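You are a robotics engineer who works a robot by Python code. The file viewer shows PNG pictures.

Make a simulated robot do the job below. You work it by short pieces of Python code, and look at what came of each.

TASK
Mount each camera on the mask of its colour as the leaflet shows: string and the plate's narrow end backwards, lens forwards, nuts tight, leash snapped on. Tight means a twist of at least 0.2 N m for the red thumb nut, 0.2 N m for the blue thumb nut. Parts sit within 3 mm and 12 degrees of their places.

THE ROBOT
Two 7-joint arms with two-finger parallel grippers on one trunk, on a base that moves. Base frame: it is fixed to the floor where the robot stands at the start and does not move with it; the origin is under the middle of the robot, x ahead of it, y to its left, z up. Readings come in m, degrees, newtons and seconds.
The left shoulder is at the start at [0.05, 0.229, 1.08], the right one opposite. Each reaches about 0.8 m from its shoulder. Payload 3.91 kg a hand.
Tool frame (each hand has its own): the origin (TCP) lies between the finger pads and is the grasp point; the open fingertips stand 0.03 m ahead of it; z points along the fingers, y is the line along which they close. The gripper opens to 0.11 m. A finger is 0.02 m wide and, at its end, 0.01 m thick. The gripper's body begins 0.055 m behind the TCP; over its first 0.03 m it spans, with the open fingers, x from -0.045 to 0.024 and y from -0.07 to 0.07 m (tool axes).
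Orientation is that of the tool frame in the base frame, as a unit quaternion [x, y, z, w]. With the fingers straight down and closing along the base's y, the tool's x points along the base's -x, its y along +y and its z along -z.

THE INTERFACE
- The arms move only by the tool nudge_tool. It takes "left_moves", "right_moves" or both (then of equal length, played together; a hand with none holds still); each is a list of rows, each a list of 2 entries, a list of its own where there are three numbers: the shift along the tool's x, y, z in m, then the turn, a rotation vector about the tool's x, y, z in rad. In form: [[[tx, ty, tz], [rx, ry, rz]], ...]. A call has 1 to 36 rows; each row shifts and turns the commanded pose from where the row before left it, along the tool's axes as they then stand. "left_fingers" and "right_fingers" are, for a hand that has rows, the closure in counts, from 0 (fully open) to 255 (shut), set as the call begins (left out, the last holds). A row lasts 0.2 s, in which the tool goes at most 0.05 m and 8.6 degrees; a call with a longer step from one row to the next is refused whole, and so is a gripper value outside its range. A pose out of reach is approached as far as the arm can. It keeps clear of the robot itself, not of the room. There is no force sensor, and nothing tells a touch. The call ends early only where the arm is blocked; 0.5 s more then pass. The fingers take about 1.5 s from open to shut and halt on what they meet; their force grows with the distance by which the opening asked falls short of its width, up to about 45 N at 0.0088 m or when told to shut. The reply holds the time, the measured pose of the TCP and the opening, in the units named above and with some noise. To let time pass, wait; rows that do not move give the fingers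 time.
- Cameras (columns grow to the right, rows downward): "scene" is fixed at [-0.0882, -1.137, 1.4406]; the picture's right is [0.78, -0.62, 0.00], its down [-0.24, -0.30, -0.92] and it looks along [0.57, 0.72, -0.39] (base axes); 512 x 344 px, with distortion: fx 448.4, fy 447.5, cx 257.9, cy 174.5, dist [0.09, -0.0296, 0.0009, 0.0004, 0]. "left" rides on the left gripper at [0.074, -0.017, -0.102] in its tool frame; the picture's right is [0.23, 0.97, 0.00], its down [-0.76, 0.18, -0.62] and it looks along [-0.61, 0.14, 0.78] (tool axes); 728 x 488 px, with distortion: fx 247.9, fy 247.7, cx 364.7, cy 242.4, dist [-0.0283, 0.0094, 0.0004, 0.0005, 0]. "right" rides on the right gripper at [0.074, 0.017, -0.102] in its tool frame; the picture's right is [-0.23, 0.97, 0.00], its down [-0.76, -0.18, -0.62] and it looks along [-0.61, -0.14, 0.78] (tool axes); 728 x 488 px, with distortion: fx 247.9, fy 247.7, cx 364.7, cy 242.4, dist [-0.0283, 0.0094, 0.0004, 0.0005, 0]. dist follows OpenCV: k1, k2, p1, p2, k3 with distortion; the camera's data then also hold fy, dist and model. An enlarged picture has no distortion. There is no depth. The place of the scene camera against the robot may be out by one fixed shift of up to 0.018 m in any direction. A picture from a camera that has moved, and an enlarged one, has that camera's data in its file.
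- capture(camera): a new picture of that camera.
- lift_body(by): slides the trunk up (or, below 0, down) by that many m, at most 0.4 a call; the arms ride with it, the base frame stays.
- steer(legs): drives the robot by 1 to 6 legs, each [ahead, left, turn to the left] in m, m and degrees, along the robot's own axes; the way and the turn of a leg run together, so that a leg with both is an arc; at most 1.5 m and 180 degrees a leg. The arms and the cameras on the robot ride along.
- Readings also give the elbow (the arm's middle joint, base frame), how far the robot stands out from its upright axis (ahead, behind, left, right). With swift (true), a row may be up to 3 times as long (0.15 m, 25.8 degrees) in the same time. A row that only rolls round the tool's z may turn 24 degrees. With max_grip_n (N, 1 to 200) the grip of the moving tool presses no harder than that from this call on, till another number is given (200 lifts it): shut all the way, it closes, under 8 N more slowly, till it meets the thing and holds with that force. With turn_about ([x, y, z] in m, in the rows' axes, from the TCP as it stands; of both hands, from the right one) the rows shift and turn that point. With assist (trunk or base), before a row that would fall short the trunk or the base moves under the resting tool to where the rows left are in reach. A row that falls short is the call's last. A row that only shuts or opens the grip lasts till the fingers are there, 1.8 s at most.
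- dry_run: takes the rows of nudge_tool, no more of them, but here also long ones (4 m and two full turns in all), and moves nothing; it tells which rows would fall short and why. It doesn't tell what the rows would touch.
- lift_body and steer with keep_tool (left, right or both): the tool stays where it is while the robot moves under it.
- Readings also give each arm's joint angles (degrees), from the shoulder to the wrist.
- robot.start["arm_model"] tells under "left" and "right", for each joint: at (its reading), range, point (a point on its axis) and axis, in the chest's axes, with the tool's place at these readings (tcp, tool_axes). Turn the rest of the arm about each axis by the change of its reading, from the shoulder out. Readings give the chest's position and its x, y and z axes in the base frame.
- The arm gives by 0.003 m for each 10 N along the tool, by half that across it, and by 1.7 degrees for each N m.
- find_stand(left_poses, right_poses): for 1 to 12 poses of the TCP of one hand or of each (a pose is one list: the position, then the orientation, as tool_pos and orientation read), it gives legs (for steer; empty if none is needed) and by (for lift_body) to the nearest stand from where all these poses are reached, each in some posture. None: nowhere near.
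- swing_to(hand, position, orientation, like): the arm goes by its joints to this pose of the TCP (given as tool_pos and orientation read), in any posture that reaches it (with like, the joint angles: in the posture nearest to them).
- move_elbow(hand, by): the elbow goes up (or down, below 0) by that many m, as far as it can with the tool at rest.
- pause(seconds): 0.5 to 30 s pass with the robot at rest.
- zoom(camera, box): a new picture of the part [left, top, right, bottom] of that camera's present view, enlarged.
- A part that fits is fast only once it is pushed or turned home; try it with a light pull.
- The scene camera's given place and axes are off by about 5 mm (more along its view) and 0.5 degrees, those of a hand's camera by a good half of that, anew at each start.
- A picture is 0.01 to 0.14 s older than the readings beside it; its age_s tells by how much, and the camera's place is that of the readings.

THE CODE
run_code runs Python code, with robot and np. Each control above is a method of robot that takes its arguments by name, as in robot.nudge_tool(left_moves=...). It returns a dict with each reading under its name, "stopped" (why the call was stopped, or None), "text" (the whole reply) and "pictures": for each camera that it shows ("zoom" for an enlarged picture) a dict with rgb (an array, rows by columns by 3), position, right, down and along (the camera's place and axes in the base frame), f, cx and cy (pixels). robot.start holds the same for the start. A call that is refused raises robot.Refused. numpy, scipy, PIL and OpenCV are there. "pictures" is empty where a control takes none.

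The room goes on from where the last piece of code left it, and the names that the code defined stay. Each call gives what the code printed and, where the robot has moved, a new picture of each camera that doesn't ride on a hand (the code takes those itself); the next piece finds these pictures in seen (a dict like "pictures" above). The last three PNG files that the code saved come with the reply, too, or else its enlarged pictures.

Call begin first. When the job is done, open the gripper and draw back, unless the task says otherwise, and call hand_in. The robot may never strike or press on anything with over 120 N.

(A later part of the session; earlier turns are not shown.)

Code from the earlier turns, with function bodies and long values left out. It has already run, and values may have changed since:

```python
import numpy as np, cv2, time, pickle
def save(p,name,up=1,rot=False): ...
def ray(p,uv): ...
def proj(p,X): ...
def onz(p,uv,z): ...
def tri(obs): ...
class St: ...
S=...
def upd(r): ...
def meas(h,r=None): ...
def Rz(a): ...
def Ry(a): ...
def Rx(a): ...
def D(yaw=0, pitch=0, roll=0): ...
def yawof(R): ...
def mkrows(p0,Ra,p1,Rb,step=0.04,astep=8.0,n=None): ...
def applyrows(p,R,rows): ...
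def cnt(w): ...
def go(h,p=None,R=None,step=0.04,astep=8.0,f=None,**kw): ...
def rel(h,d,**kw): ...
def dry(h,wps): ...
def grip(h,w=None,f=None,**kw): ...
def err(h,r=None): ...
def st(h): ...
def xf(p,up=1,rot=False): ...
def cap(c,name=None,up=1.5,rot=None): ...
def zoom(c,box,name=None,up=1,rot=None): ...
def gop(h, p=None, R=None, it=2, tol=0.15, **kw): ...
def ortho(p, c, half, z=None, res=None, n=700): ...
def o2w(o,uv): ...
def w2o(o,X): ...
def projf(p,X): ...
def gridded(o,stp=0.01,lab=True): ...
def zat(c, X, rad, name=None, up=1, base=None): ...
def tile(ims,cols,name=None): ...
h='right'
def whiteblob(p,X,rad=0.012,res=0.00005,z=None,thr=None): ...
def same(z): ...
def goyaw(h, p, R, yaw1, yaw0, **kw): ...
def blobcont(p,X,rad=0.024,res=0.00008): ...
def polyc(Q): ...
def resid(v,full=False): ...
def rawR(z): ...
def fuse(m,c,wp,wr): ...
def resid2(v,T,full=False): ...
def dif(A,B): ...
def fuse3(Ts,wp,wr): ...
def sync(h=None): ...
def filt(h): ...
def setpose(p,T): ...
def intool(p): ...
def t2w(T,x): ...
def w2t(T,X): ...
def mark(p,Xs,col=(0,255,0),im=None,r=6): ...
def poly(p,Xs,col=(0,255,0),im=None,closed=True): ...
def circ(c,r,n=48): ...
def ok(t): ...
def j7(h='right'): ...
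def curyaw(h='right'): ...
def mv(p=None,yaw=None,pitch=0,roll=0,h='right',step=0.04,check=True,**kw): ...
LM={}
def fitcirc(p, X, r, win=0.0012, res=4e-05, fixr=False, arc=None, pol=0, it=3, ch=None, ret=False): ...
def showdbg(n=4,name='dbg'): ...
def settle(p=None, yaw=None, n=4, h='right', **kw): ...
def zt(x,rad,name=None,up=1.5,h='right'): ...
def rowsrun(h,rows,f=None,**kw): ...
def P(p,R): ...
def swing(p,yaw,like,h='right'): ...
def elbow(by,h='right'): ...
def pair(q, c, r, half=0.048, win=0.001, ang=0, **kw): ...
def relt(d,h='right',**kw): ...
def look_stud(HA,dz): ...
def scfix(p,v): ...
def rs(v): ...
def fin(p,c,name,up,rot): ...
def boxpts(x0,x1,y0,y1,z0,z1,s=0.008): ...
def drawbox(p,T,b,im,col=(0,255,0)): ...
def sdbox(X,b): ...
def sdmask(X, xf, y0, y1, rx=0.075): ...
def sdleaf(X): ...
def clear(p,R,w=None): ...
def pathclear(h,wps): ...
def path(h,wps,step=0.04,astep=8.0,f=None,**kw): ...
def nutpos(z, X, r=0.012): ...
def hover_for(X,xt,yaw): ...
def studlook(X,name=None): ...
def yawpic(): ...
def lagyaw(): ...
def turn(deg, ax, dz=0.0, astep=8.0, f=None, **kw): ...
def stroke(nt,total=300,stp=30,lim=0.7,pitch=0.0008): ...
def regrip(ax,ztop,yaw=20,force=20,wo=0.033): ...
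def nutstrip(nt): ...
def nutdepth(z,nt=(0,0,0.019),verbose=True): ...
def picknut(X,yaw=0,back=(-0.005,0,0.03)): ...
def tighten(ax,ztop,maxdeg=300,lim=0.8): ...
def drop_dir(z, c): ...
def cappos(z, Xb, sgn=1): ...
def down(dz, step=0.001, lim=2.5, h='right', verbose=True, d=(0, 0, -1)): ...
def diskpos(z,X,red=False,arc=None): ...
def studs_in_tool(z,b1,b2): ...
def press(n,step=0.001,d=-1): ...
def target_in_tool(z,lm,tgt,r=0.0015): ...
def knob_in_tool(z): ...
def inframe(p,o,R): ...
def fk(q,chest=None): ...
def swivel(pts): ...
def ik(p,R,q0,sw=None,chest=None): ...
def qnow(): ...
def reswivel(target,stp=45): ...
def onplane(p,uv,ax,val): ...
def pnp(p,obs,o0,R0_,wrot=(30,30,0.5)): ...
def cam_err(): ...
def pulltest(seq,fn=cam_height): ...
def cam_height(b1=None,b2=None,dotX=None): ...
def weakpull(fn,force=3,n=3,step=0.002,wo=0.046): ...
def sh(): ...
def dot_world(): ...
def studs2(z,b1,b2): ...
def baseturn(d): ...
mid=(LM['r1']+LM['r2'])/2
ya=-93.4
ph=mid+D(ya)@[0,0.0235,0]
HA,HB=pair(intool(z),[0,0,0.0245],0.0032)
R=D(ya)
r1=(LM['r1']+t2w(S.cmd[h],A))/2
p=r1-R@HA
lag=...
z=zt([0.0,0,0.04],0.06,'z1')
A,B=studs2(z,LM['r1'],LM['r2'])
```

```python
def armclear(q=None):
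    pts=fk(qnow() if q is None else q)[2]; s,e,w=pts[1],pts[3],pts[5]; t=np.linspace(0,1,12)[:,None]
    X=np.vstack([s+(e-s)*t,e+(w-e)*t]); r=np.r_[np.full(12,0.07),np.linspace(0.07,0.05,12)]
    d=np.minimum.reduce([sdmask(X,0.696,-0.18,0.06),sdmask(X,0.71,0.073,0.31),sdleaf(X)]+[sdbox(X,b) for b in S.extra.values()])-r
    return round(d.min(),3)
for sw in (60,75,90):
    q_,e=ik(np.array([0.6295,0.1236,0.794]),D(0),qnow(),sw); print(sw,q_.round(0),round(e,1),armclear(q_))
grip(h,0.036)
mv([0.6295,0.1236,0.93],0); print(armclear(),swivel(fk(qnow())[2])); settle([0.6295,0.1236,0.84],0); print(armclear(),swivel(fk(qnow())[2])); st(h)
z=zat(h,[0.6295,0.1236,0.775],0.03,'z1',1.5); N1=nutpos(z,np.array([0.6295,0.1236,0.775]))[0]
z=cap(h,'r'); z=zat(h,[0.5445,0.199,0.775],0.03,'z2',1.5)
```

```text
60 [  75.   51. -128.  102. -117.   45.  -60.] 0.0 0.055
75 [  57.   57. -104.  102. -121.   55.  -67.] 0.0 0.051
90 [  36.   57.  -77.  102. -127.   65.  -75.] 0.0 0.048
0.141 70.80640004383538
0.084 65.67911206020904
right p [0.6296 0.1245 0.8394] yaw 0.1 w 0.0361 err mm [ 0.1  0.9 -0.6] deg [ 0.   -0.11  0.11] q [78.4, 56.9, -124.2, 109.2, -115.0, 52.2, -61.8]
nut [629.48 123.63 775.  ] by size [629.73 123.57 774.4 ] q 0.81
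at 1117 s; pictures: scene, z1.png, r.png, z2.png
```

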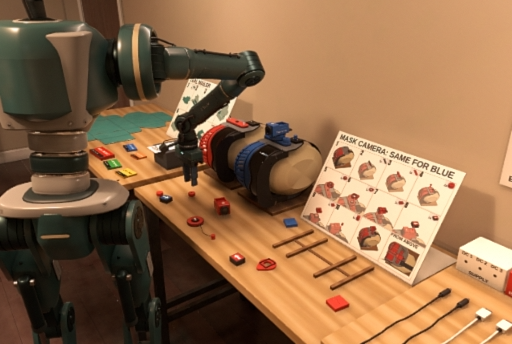

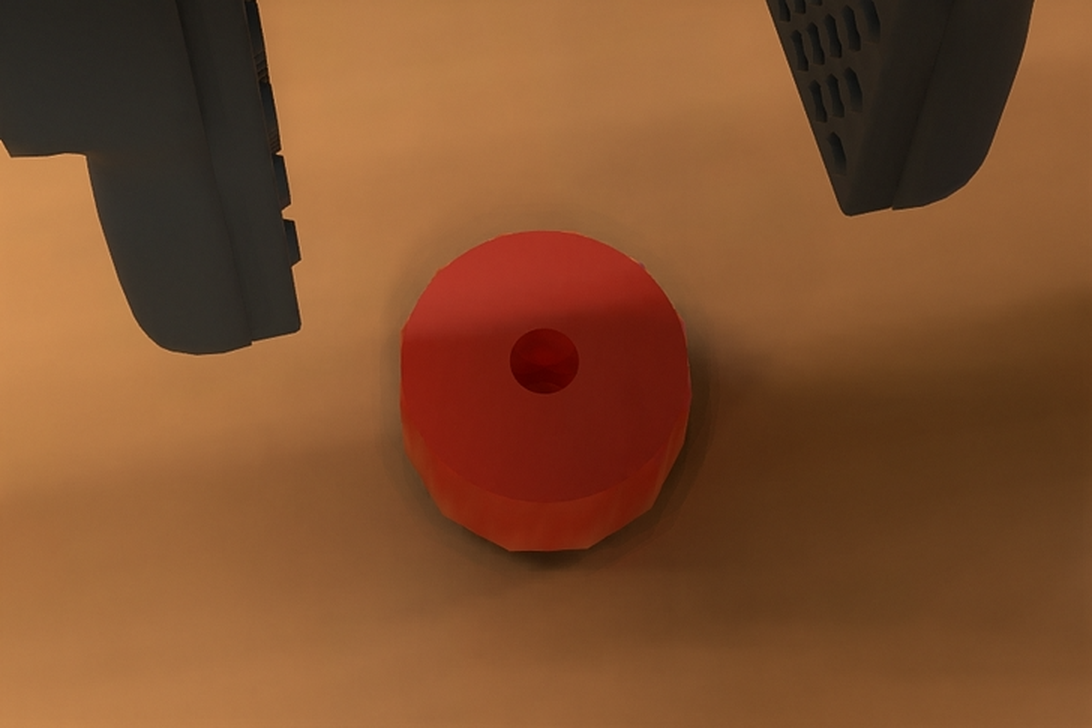

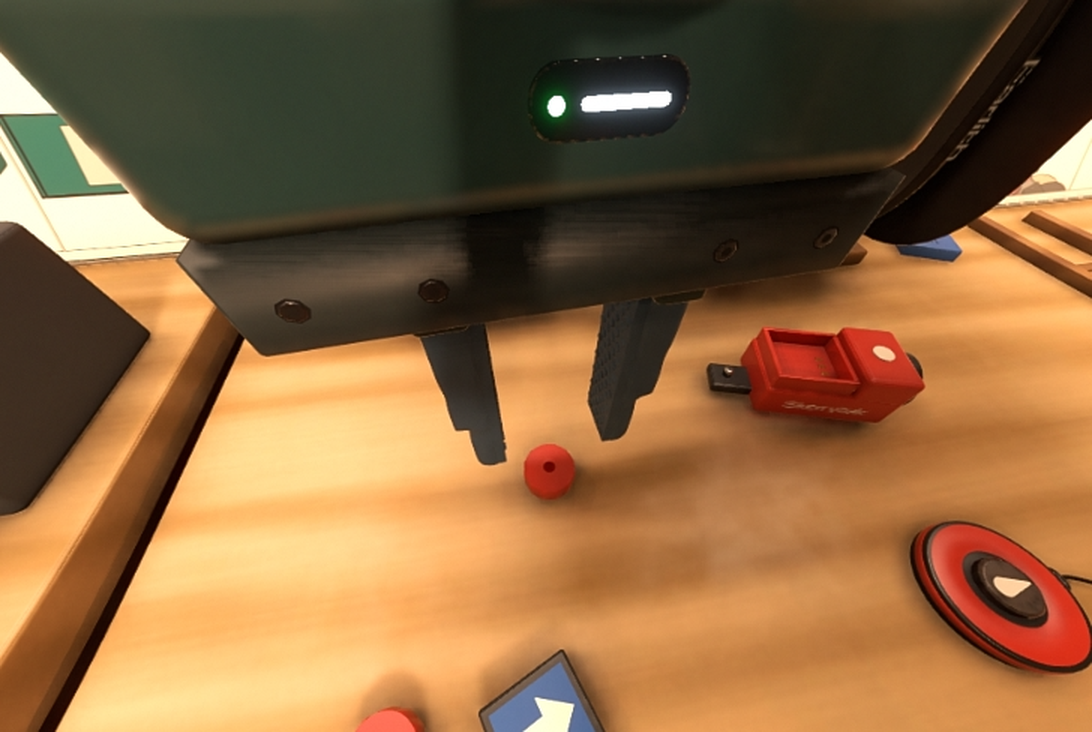

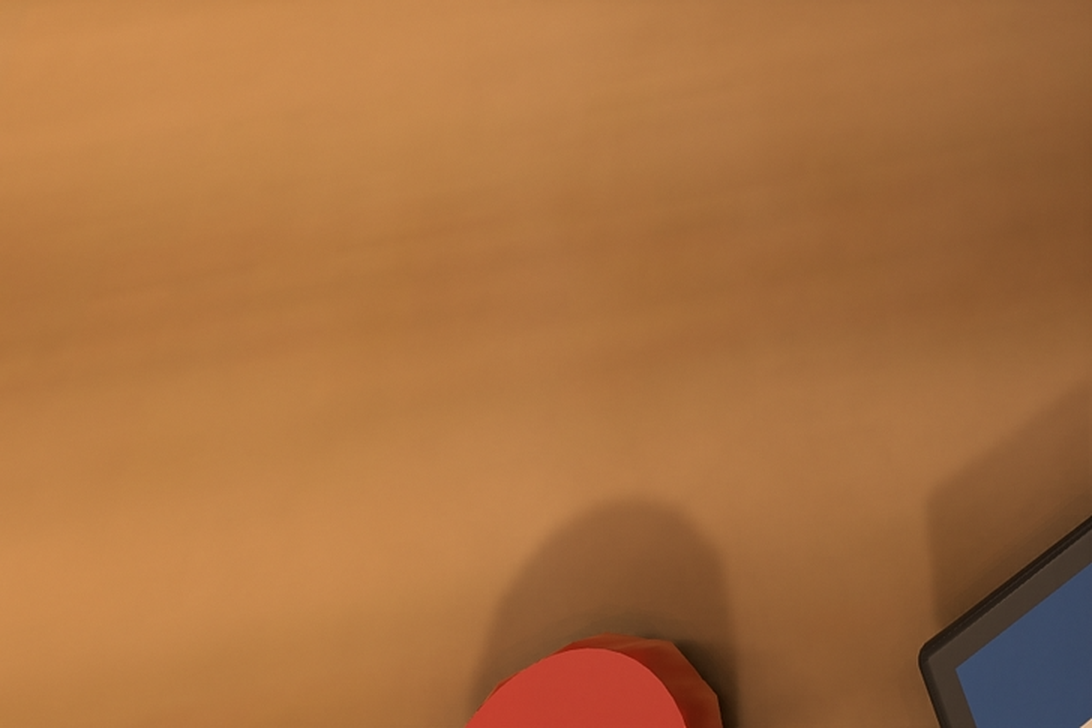

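```python
NT=picknut(N1,0)
mv([0.61,0.13,0.93],0,step=0.03); mv([0.64,0.17,1.07],0); print(armclear(),swivel(fk(qnow())[2]))
mv([0.83,0.22,1.07],20); print(swivel(fk(qnow())[2])); st(h)
if not 55<swivel(fk(qnow())[2])<100: reswivel(80)
ph=hover_for(LM['r1'],[0.02,0,0.044],20); settle(ph,20); st(h)
Xs=studlook(LM['r1'],'z2'); NT2=nutpos(intool(S.pics['z2']),[0,0,0.019])
```

```text
z:lag 836.2:0.4 832.3:0.9 828.5:-0.4 824.7:1.7 820.9:0.0 817.0:0.4 813.2:1.2 809.4:0.6 805.5:0.3 801.7:0.6 797.9:-0.5 794.0:1.2 | err [0.3 0.3 1.2] [-0.11  0.11 -0.  ]
0.0239
right p [0.6298 0.124  0.795 ] yaw 0.0 w 0.0239 err mm [0.32 0.37 0.96] deg [-0.11  0.11 -0.  ] q [72.0, 52.6, -124.1, 101.7, -117.0, 46.9, -61.5]
nut [ 0.16  0.17 19.  ] by size [-0.19  0.08 19.6 ] q 0.84
0.207 81.04906435874818
79.07565665445543
right p [0.8293 0.2186 1.0691] yaw 19.9 w 0.0239 err mm [-0.61 -1.23 -0.79] deg [-0.12  0.08 -0.07] q [98.5, 52.6, -106.5, 71.4, -81.9, 82.6, -127.4]
right p [0.892  0.2275 1.0316] yaw 19.8 w 0.0239 err mm [ 0.01 -1.35 -1.5 ] deg [-0.02  0.11 -0.19] q [90.9, 43.6, -105.0, 46.6, -79.5, 80.1, -142.8]
stud in tool [20.57 -0.02 43.49] r 1.47 q 1.00 world [0.8731 0.2211 0.9891] by cmd [0.8727 0.2218 0.9896]
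nut [ 2.    0.45 19.  ] by size [-11.09  -2.93  41.81] q 0.53
at 1134 s; pictures: scene, z1.png, z2.png
```

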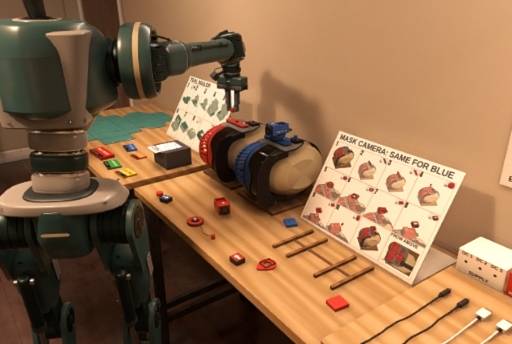

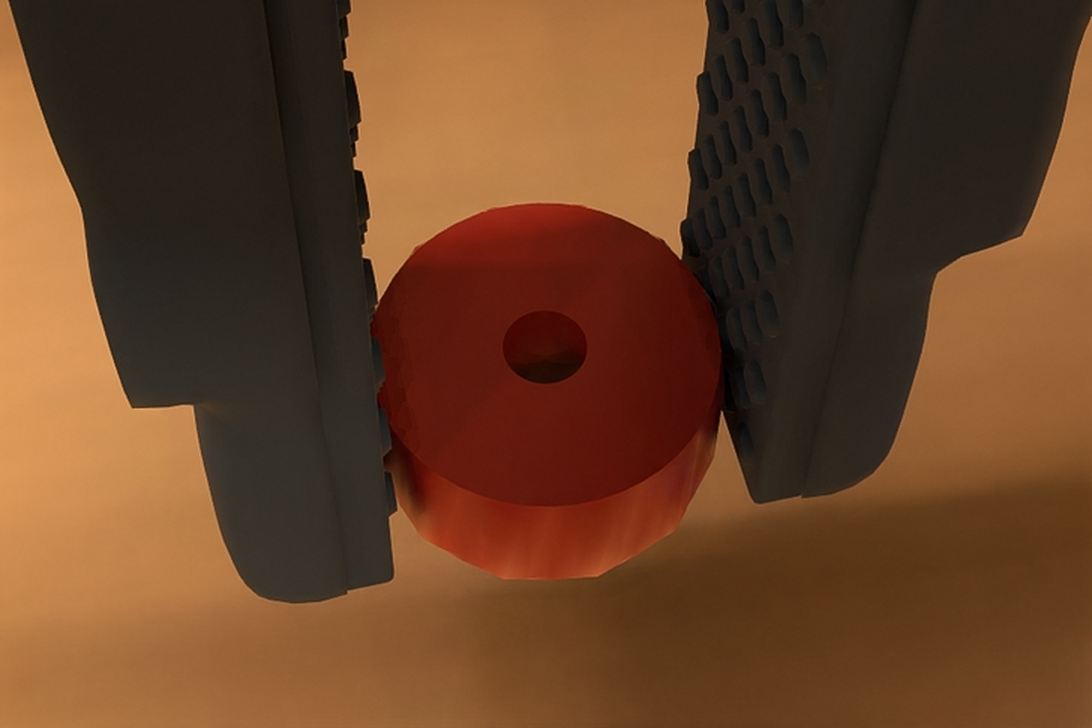

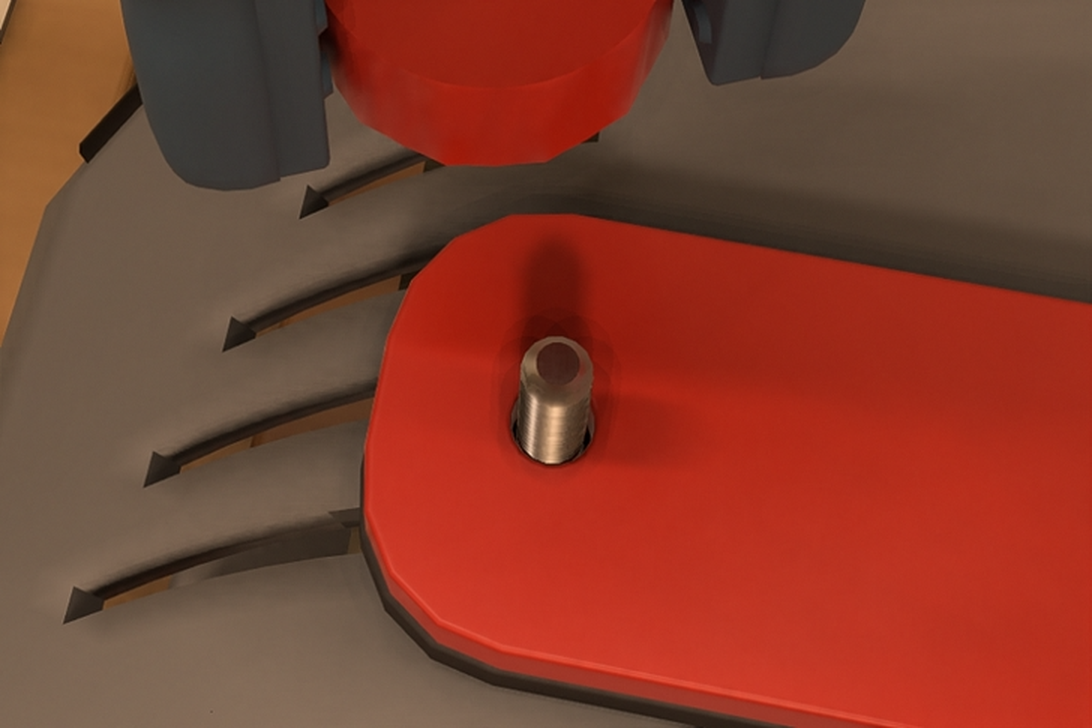

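```python
NT=np.array([0.0,0.0001,0.0193]); AX=(Xs+LM['r1'])/2; print(AX)
p=hover_for(AX,NT,20); go(h,[p[0],p[1],1.031],D(20)); go(h,[p[0],p[1],1.027],D(20)); st(h)
lag=down(0.015,step=0.001,lim=2.0)
z=zt([0,0,0.028],0.025,'z1'); s=zat('scene',AX,0.04,'z2',1.5)
```

```text
[0.8729 0.2219 0.9894]
right p [0.8714 0.222  1.0263] yaw 19.8 w 0.0239 err mm [-1.34  0.16 -0.6 ] deg [-0.02  0.1  -0.16] q [91.6, 47.7, -105.6, 56.4, -80.9, 78.7, -137.1]
z:lag 1025.9:0.1* 1024.9:-0.4 1023.9:0.7* 1022.9:-0.2 1021.9:0.5* 1020.9:1.3* 1019.9:-0.0 1018.9:-0.1 1017.9:0.6* 1016.9:0.5 1015.9:0.5 1014.9:0.8 1013.9:-1.4 1012.9:-0.4* 1011.9:0.6* | err [ 0.1 -0.   0.6] [ 0.12  0.   -0.16]
at 1142 s; pictures: scene, z1.png, z2.png
```

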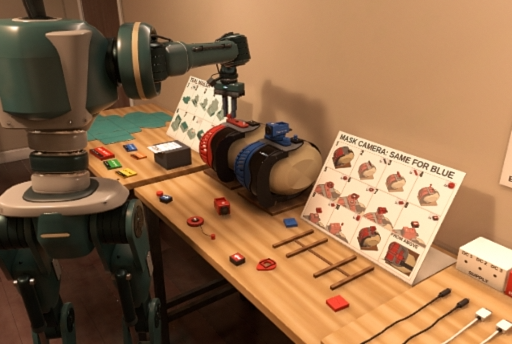

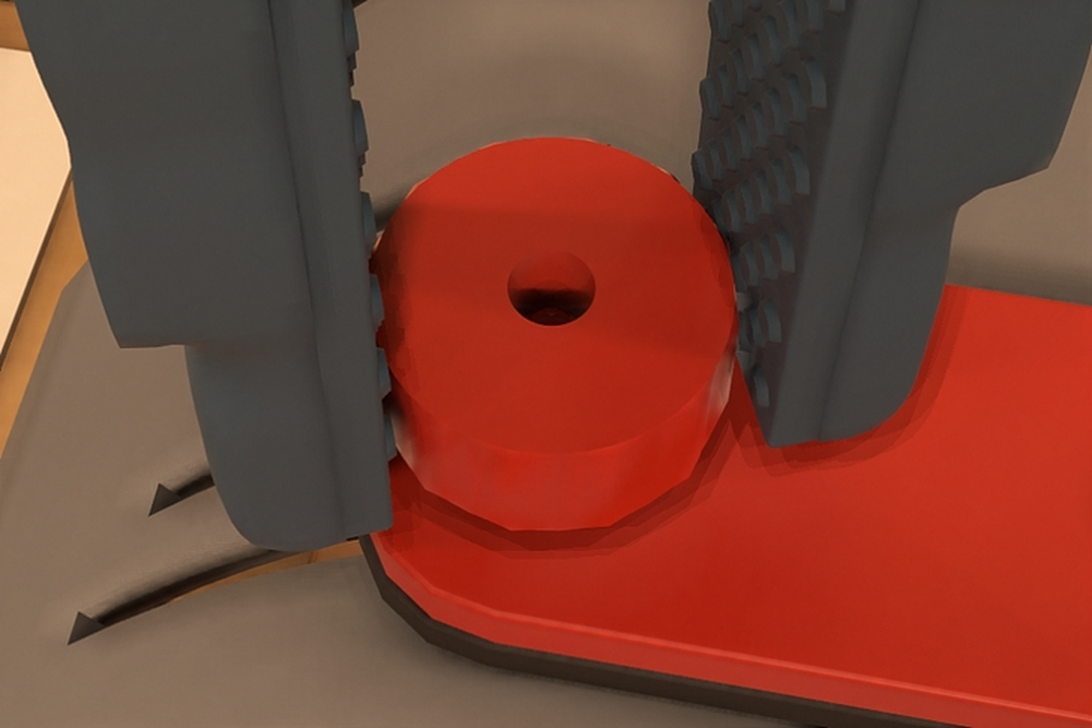

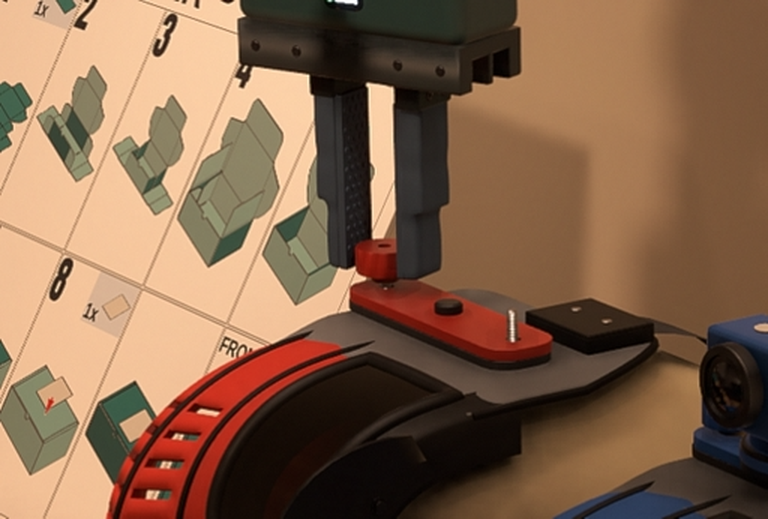

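```python
print(nutdepth(zt([0,0,0.025],0.02,up=1),NT)); 
lg=stroke(NT,pitch=0.0004)
z=zt([0,0,0.025],0.02,'z1'); nutdepth(z,NT); st(h); print(armclear()); showdbg(2)
```

```text
hole [ 0.19  0.11 19.3 ] stud depth 1.06 mm q 1.00 1.00
0.0010614635824823689
-10:0.25(0.5) -40:0.17(0.5) -70:-0.01(0.4) -100:0.18(0.3) -130:0.09(0.3) -160:0.15(2.1) -190:-0.15(2.0) -220:0.03(2.0) -250:0.02(1.9) -280:0.01(1.8) | z 1013.4 w 0.0240
hole [-0.04  0.09 19.3 ] stud depth 2.47 mm q 1.00 1.00
right p [0.8733 0.222  1.0134] yaw 80.0 w 0.024 err mm [0.49 0.09 1.83] deg [ 0.02 -0.01  0.05] q [93.1, 45.7, -115.1, 54.7, -74.4, 72.9, 161.2]
0.18
at 1154 s; pictures: scene, z1.png, dbg.png
```

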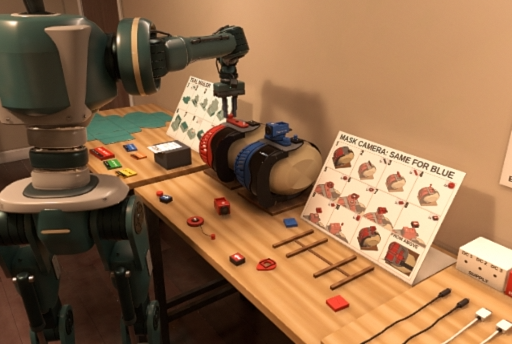

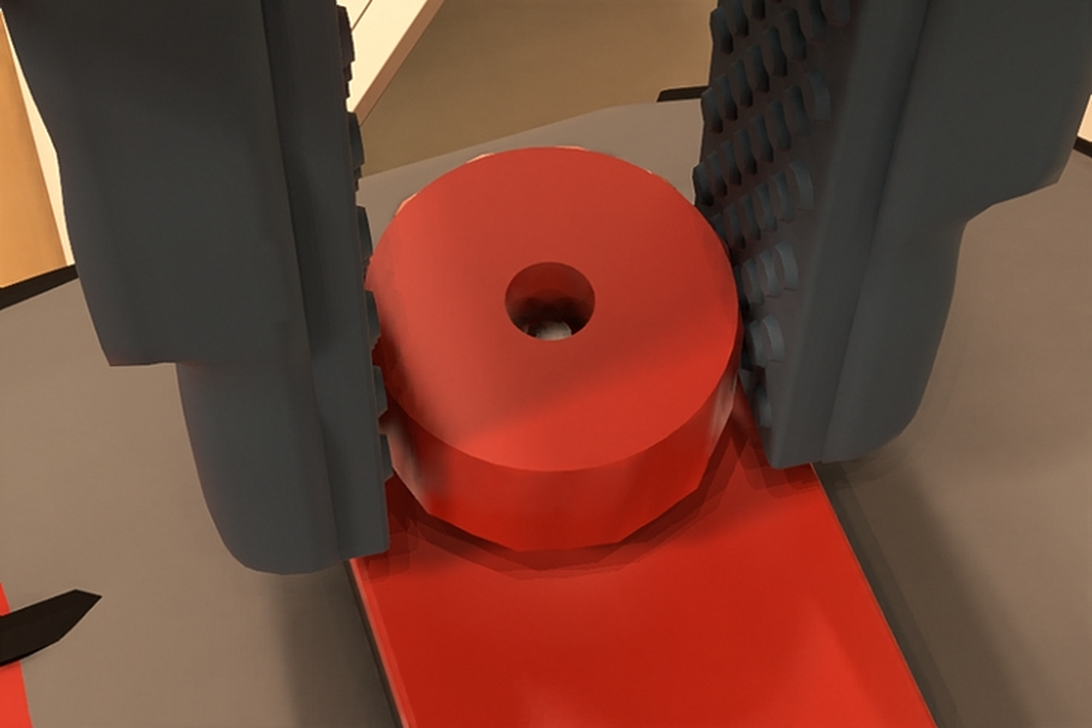

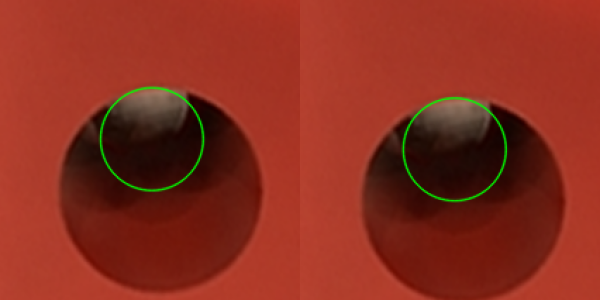

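```python
zt_=0.9938
for k in range(3):
    nt=regrip(AX,zt_); lg=stroke(nt); zt_-=0.00067
    z=zt([0,0,0.025],0.02,up=1); nutdepth(z,nt)
    if lg>0.7: break
showdbg(4); z=zt([0,0,0.025],0.02,'z1'); st(h)
```

```text
regrip w 0.0225 nut [ 0.7  0.1 19. ] [ 0.3 -0.  19.8] q 0.70 err [ 0.6 -0.7 -0.1]
-10:-0.13(-0.5) -40:-0.22(-0.4) -70:-0.23(-0.4) -100:-0.14(0.0) -130:-0.19(0.0) -160:-0.08(-0.0) -190:-0.26(0.0) -220:-0.18(-0.3) -250:-0.20(-0.3) -280:-0.14(0.9) | z 1013.1 w 0.0225
hole [ 0.43  0.04 19.53] stud depth 2.66 mm q 1.00 1.00
regrip w 0.0241 nut [ 0.7  0.2 19. ] [ 0.   0.1 20.2] q 0.80 err [0.1 0.1 0.6]
-10:-0.18(0.6) -40:-0.25(0.6) -70:-0.31(0.6) -100:0.16(0.6) -130:0.05(0.6) -160:0.02(0.6) -190:-0.01(0.6) -220:0.06(1.7) -250:0.17(1.8) -280:0.17(1.8) | z 1013.3 w 0.0235
hole [ 0.23  0.09 19.84] stud depth 3.12 mm q 1.00 1.00
regrip w 0.0242 nut [ 0.1  0.  19. ] [ 0.   0.  19.1] q 0.82 err [ 0.6 -0.2 -0.2]
-10:0.01(-0.2) -40:-0.07(-0.2) -70:-0.06(-0.3) -100:-0.12(-0.3) -130:0.05(-0.2) -160:-0.27(0.7) -190:-0.33(0.8) -220:-0.22(0.8) -250:-0.01(0.7) -280:0.16(-0.8) | z 1010.0 w 0.0227
hole [ 0.93  0.05 19.1 ] stud depth 2.51 mm q 1.00 1.00
right p [0.8727 0.2219 1.01  ] yaw 80.2 w 0.0227 err mm [-0.26  0.02 -0.79] deg [-0.26 -0.1   0.18] q [89.3, 46.3, -108.0, 54.5, -79.6, 74.8, 161.8]
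at 1218 s; pictures: scene, dbg.png, z1.png
```

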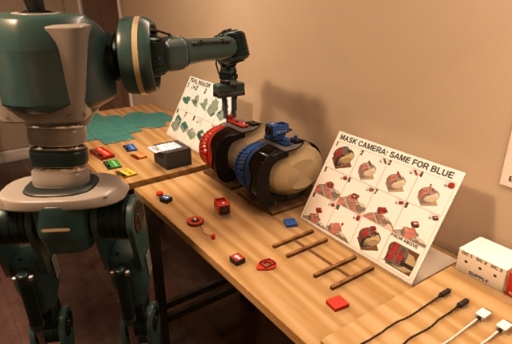

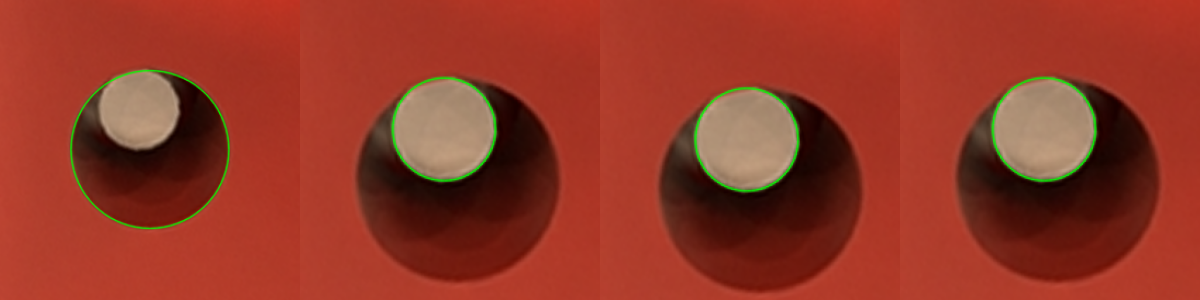

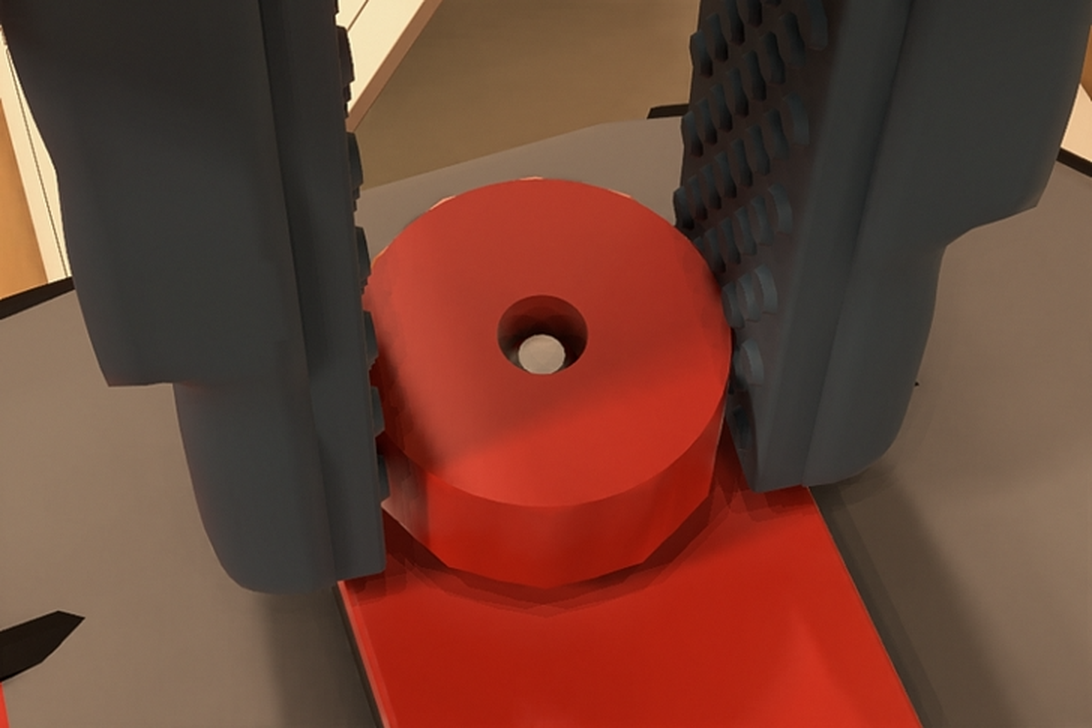

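```python
d=tighten(AX,0.9915); print(d); st(h)
```

```text
regrip w 0.0237 nut [ 0.6 -0.  19. ] [ 0.8  0.  18.6] q 0.79 err [-0.3  0.7  0.1]
start depth 2.54
-10 [ 0.01  0.21  0.13  0.08 -0.1   0.13] mean 0.08 w 0.0233 depth 2.59 [-0.3  0.7  0. ]
-40 [ 0.19  0.22  0.1   0.05  0.2  -0.07] mean 0.12 w 0.0233 depth 2.32 [ 1.   0.3 -0.4]
-70 [ 0.   -0.    0.25  0.2   0.01  0.06] mean 0.09 w 0.0233 depth 2.35 [0.1 0.4 1.1]
-100 [ 0.26 -0.04 -0.04  0.03  0.09  0.  ] mean 0.05 w 0.0232 depth 2.30 [ 0.7  0.4 -2.2]
-130 [ 0.08  0.15  0.14  0.24 -0.15  0.22] mean 0.11 w 0.0225 depth 2.22 [ 0.5  0.4 -2.3]
-160 [-0.12  0.31 -0.02  0.31 -0.03  0.33] mean 0.13 w 0.0227 depth 2.22 [1.1 0.1 0.1]
-190 [0.02 0.09 0.22 0.23 0.06 0.16] mean 0.13 w 0.0226 depth 2.15 [ 0.1 -0.7 -1.1]
-220 [0.22 0.34 0.01 0.1  0.08 0.43] mean 0.20 w 0.0230 depth 2.13 [ 1.4 -0.4 -0.4]
-250 [0.26 0.06 0.38 0.5  0.31 0.22] mean 0.29 w 0.0229 depth 2.11 [ 1.4 -0.3 -0.5]
-280 [0.18 0.33 0.39 0.67 0.42 0.35] mean 0.39 w 0.0224 depth 2.08 [ 0.8 -0.  -1.5]
False
right p [0.8731 0.2225 1.009 ] yaw 80.3 w 0.0224 err mm [ 0.83 -0.03 -1.49] deg [-0.13 -0.23  0.35] q [92.2, 46.3, -111.8, 55.2, -77.1, 74.4, 161.6]
at 1260 s; pictures: scene, 3185_zoom.png, 3199_zoom.png, 3213_zoom.png
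```

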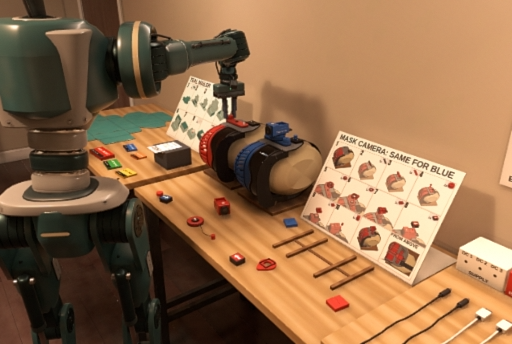

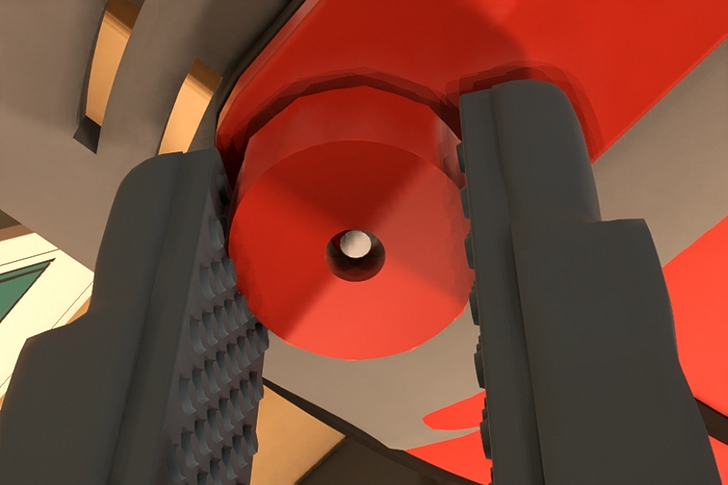

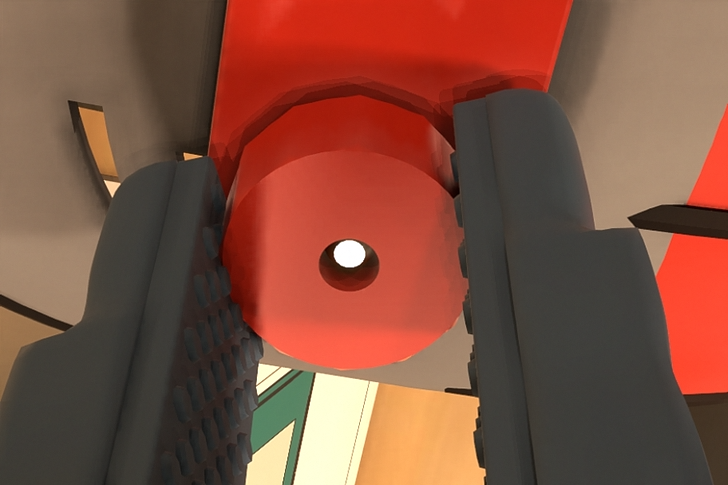

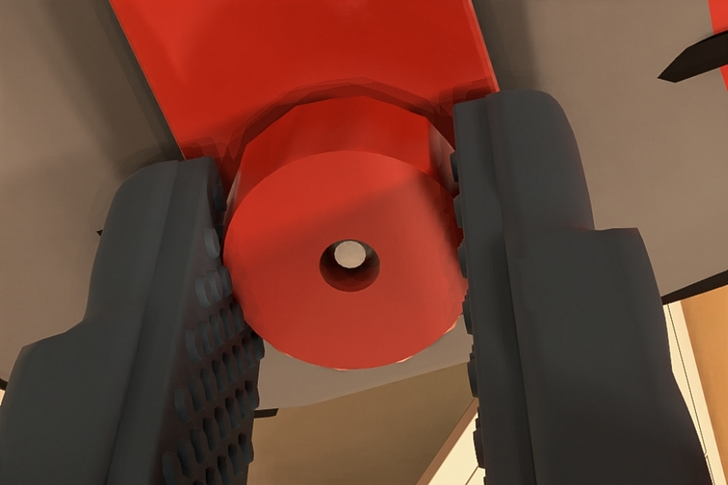

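```python
d=tighten(AX,0.9913,maxdeg=180,lim=0.75); print(d); st(h); z=zt([0,0,0.025],0.02,'z1',1)
```

```text
regrip w 0.0239 nut [-0.4  0.1 19. ] [-0.7  0.  19.5] q 0.74 err [-0.6 -0.8  0.3]
start depth 2.03
-10 [0.37 0.31 0.4  0.66 0.63 0.71] mean 0.51 w 0.0239 depth 2.02 [-0.3 -0.9  0.3]
-40 [0.7  0.61 0.37 0.17 0.45 0.65] mean 0.49 w 0.0240 depth 1.98 [ 0.4 -0.6 -0.8]
-70 [ 0.42 -0.08  0.12  0.25  0.69  0.51] mean 0.32 w 0.0220 depth 1.98 [-0.1 -0.4 -0.8]
-100 [0.49 0.67 0.53 0.63 0.54 0.51] mean 0.56 w 0.0221 depth 1.95 [-1.7  0.2 -0.6]
-115 [0.71 0.86 0.94] mean 0.84 w 0.0221 depth 1.92 [-1.8  0.3 -0.6]
True
right p [0.872  0.2231 1.0096] yaw -114.1 w 0.0221 err mm [-1.8   0.33 -0.62] deg [-0.45  0.25  0.9 ] q [90.1, 46.5, -106.4, 54.2, -80.2, 77.4, -4.2]
at 1283 s; pictures: scene, z1.png
```

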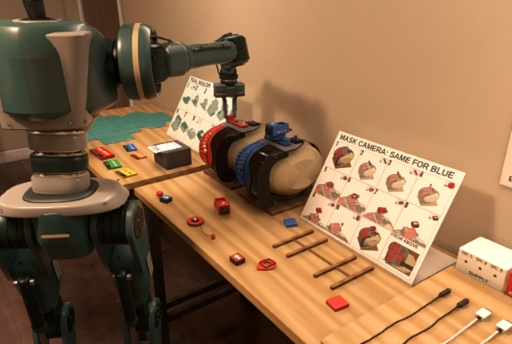

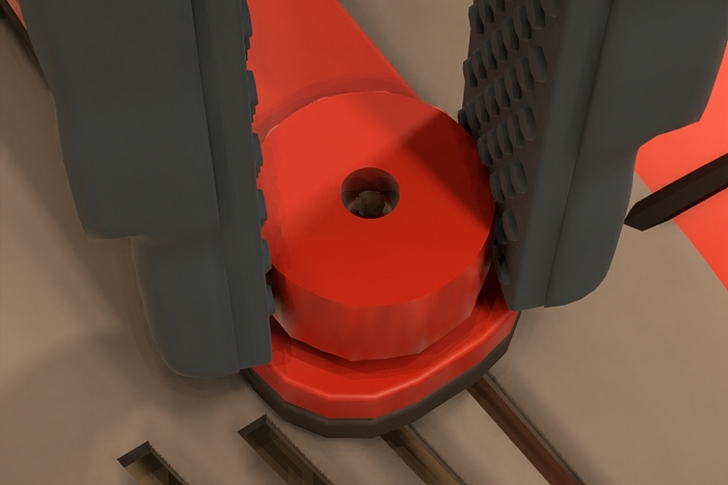

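```python
grip(h,0.036,max_grip_n=20); rel(h,[0,0,0.004]); S.free=True; S.n[h]=2; rel(h,[0,0,0.03],step=0.015)
mv([0.85,0.20,1.07],-60); mv([0.60,0.20,1.05],0); print(armclear(),swivel(fk(qnow())[2]))
print(clear(np.array([0.5445,0.199,0.794]),D(-60),0.036))
mv([0.5445,0.199,0.93],-20); print(armclear(),swivel(fk(qnow())[2])); settle([0.5445,0.199,0.84],-20); print(armclear(),swivel(fk(qnow())[2])); st(h)
z=zat(h,[0.5445,0.199,0.775],0.05,'z1',1.5); N2=nutpos(z,np.array([0.5445,0.199,0.775]))[0]
o=ortho(z,[0.5445,0.185,0.7763],(0.04,0.06),n=900); save(gridded(o),'o.png')
```

```text
0.188 82.24048897345425
(np.float64(0.049000000000000044), 'table')
0.139 79.8846423632377
0.105 78.55791417797991
right p [0.5439 0.1999 0.8387] yaw -20.5 w 0.036 err mm [-0.5   0.75 -1.08] deg [ 0.15 -0.22 -0.42] q [71.8, 40.7, -113.8, 107.3, -117.0, 61.7, -27.9]
nut [544.76 199.11 775.  ] by size [544.9  199.02 774.63] q 0.70
at 1294 s; pictures: scene, z1.png, o.png
```

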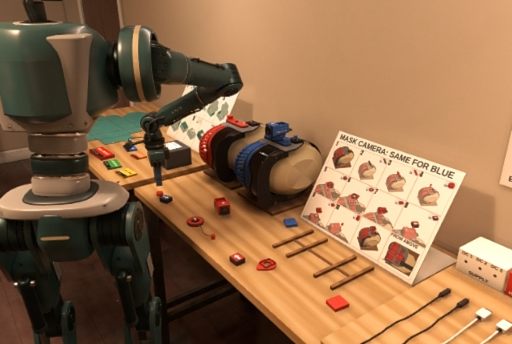

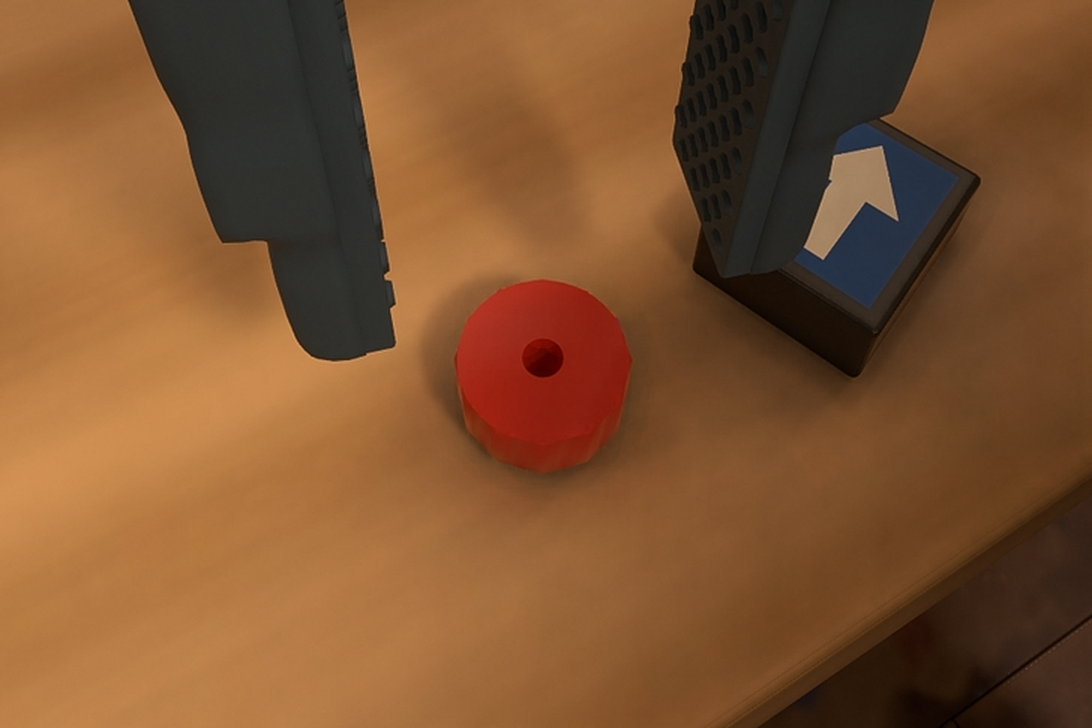

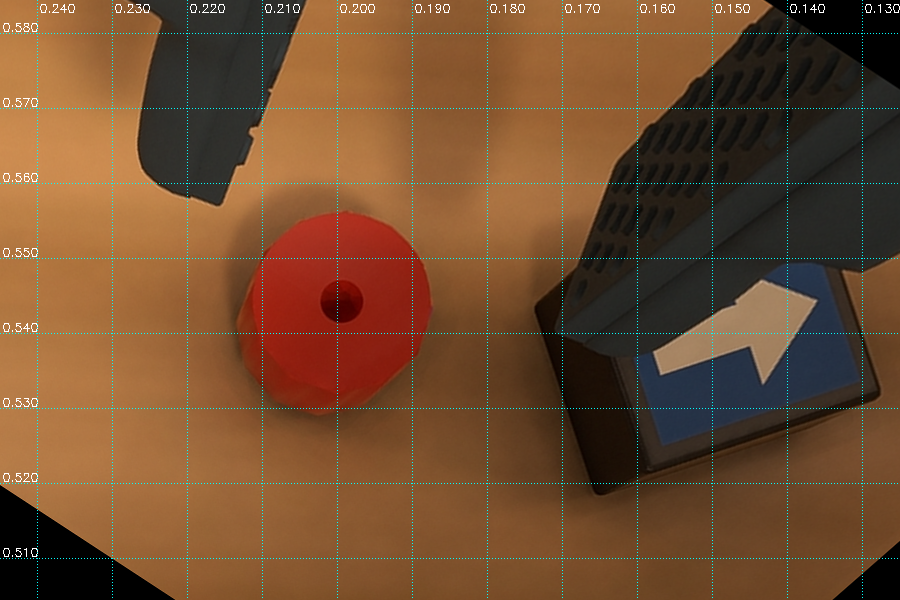

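```python
settle([N2[0],N2[1],0.84],-60,n=2); z=zat(h,N2,0.03,None,1.5); N2=(N2+nutpos(z,N2)[0])/2
NT=picknut(N2,-60,back=(0,0,0.03))
mv([0.56,0.19,0.93],-40,step=0.03); mv([0.64,0.17,1.07],0); print(armclear(),swivel(fk(qnow())[2]))
mv([0.83,0.13,1.07],20); print(swivel(fk(qnow())[2])); st(h)
if not 55<swivel(fk(qnow())[2])<100: reswivel(80)
ph=hover_for(LM['r2'],[0.02,0,0.044],20); settle(ph,20); st(h)
Xs=studlook(LM['r2'],'z2'); print(LM['r2'])
```

```text
nut [545.45 198.92 775.  ] by size [545.53 198.62 774.3 ] q 0.93
z:lag 836.2:0.5 832.3:1.0 828.5:1.5 824.7:0.2 820.9:1.4 817.0:0.7 813.2:-0.2 809.4:0.7 805.5:0.2 801.7:0.3 797.9:1.0 794.0:0.4 | err [-0.4 -0.1  0.4] [ 0.04 -0.16 -0.1 ]
0.0228
right p [0.5446 0.1989 0.7943] yaw -60.0 w 0.0227 err mm [-0.5  -0.12  0.26] deg [ 0.04 -0.16 -0.  ] q [63.0, 38.8, -110.2, 99.8, -121.2, 59.6, 8.8]
nut [-0.18  0.11 19.  ] by size [-0.41  0.05 19.39] q 0.76
0.187 85.13915351931196
85.1902742065472
right p [0.8313 0.1291 1.0709] yaw 19.9 w 0.0227 err mm [ 1.08 -0.75  0.75] deg [-0.13  0.17 -0.06] q [98.1, 69.4, -101.5, 86.6, -86.7, 86.5, -128.1]
right p [0.8858 0.1332 1.0348] yaw 19.8 w 0.0227 err mm [-0.31  0.14  1.42] deg [ 0.14  0.32 -0.16] q [92.2, 63.6, -101.5, 69.8, -85.3, 81.4, -139.1]
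stud in tool [19.3  -1.74 44.87] r 1.48 q 0.95 world [0.868  0.1251 0.9891] by cmd [0.8685 0.1248 0.9885]
[0.8674 0.1262 0.9891]
at 1314 s; pictures: scene, z1.png, z2.png
```

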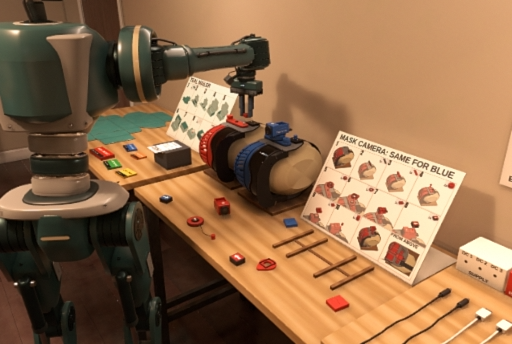

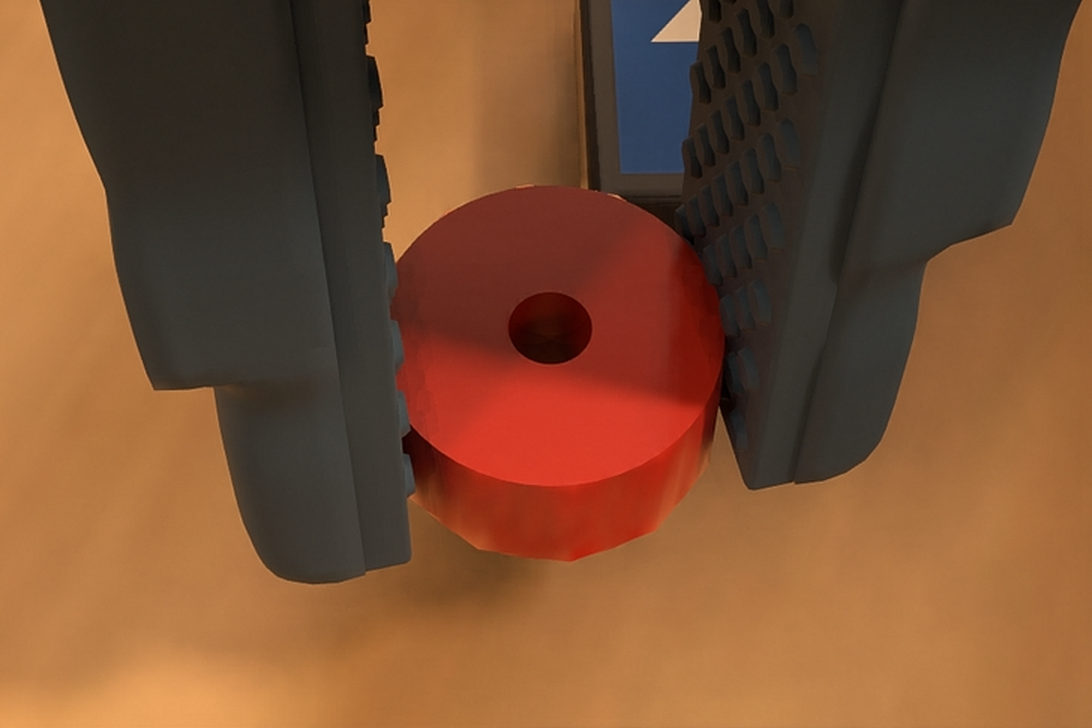

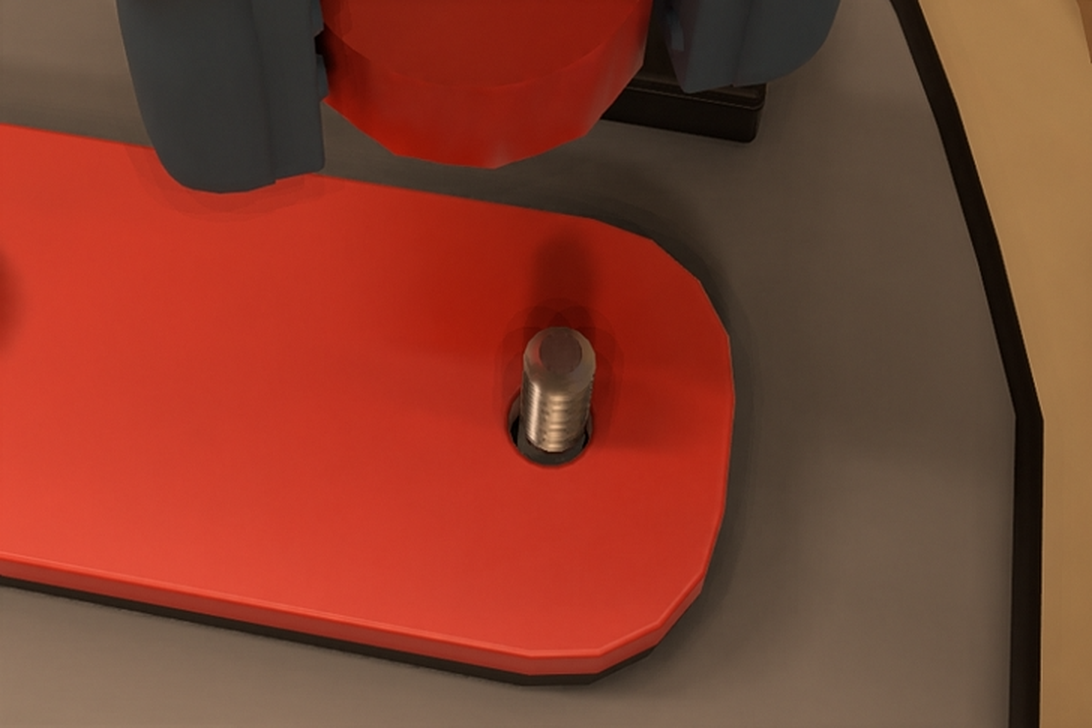

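```python
NT=np.array([-0.0003,0.0001,0.0192])
ph=hover_for(LM['r2'],[0.016,0,0.041],20); settle(ph,20,n=2); Xs2=studlook(LM['r2']); AX=(Xs+Xs2*1.5+LM['r2']*0.5)/3; print(AX)
p=hover_for(AX,NT,20); go(h,[p[0],p[1],1.030],D(20)); go(h,[p[0],p[1],1.027],D(20)); st(h)
lag=down(0.015,step=0.001,lim=2.0)
z=zt([0,0,0.028],0.025,'z1',1); s=zat('scene',AX,0.04,'z2',1.5)
```

```text
stud in tool [16.06 -0.07 41.44] r 1.48 q 1.00 world [0.8681 0.1261 0.9891] by cmd [0.8674 0.1261 0.9887]
[0.8677 0.1257 0.9887]
right p [0.8662 0.1268 1.0273] yaw 19.8 w 0.0227 err mm [-1.04  1.04  0.24] deg [-0.09 -0.02 -0.15] q [92.0, 66.7, -101.7, 76.7, -87.0, 80.6, -135.1]
z:lag 1026.1:-0.1 1025.1:0.2 1024.1:-0.1 1023.1:0.7* 1022.1:1.6* 1021.1:-2.3 1020.1:0.4 1019.1:1.3* 1018.1:0.6 1017.1:-0.7 1016.1:-1.6 1015.1:-0.6* 1014.1:-0.2 1013.1:0.8* 1012.1:1.8* | err [-0.5 -0.4  1.8] [-0.09 -0.02 -0.04]
at 1324 s; pictures: scene, z1.png, z2.png
```

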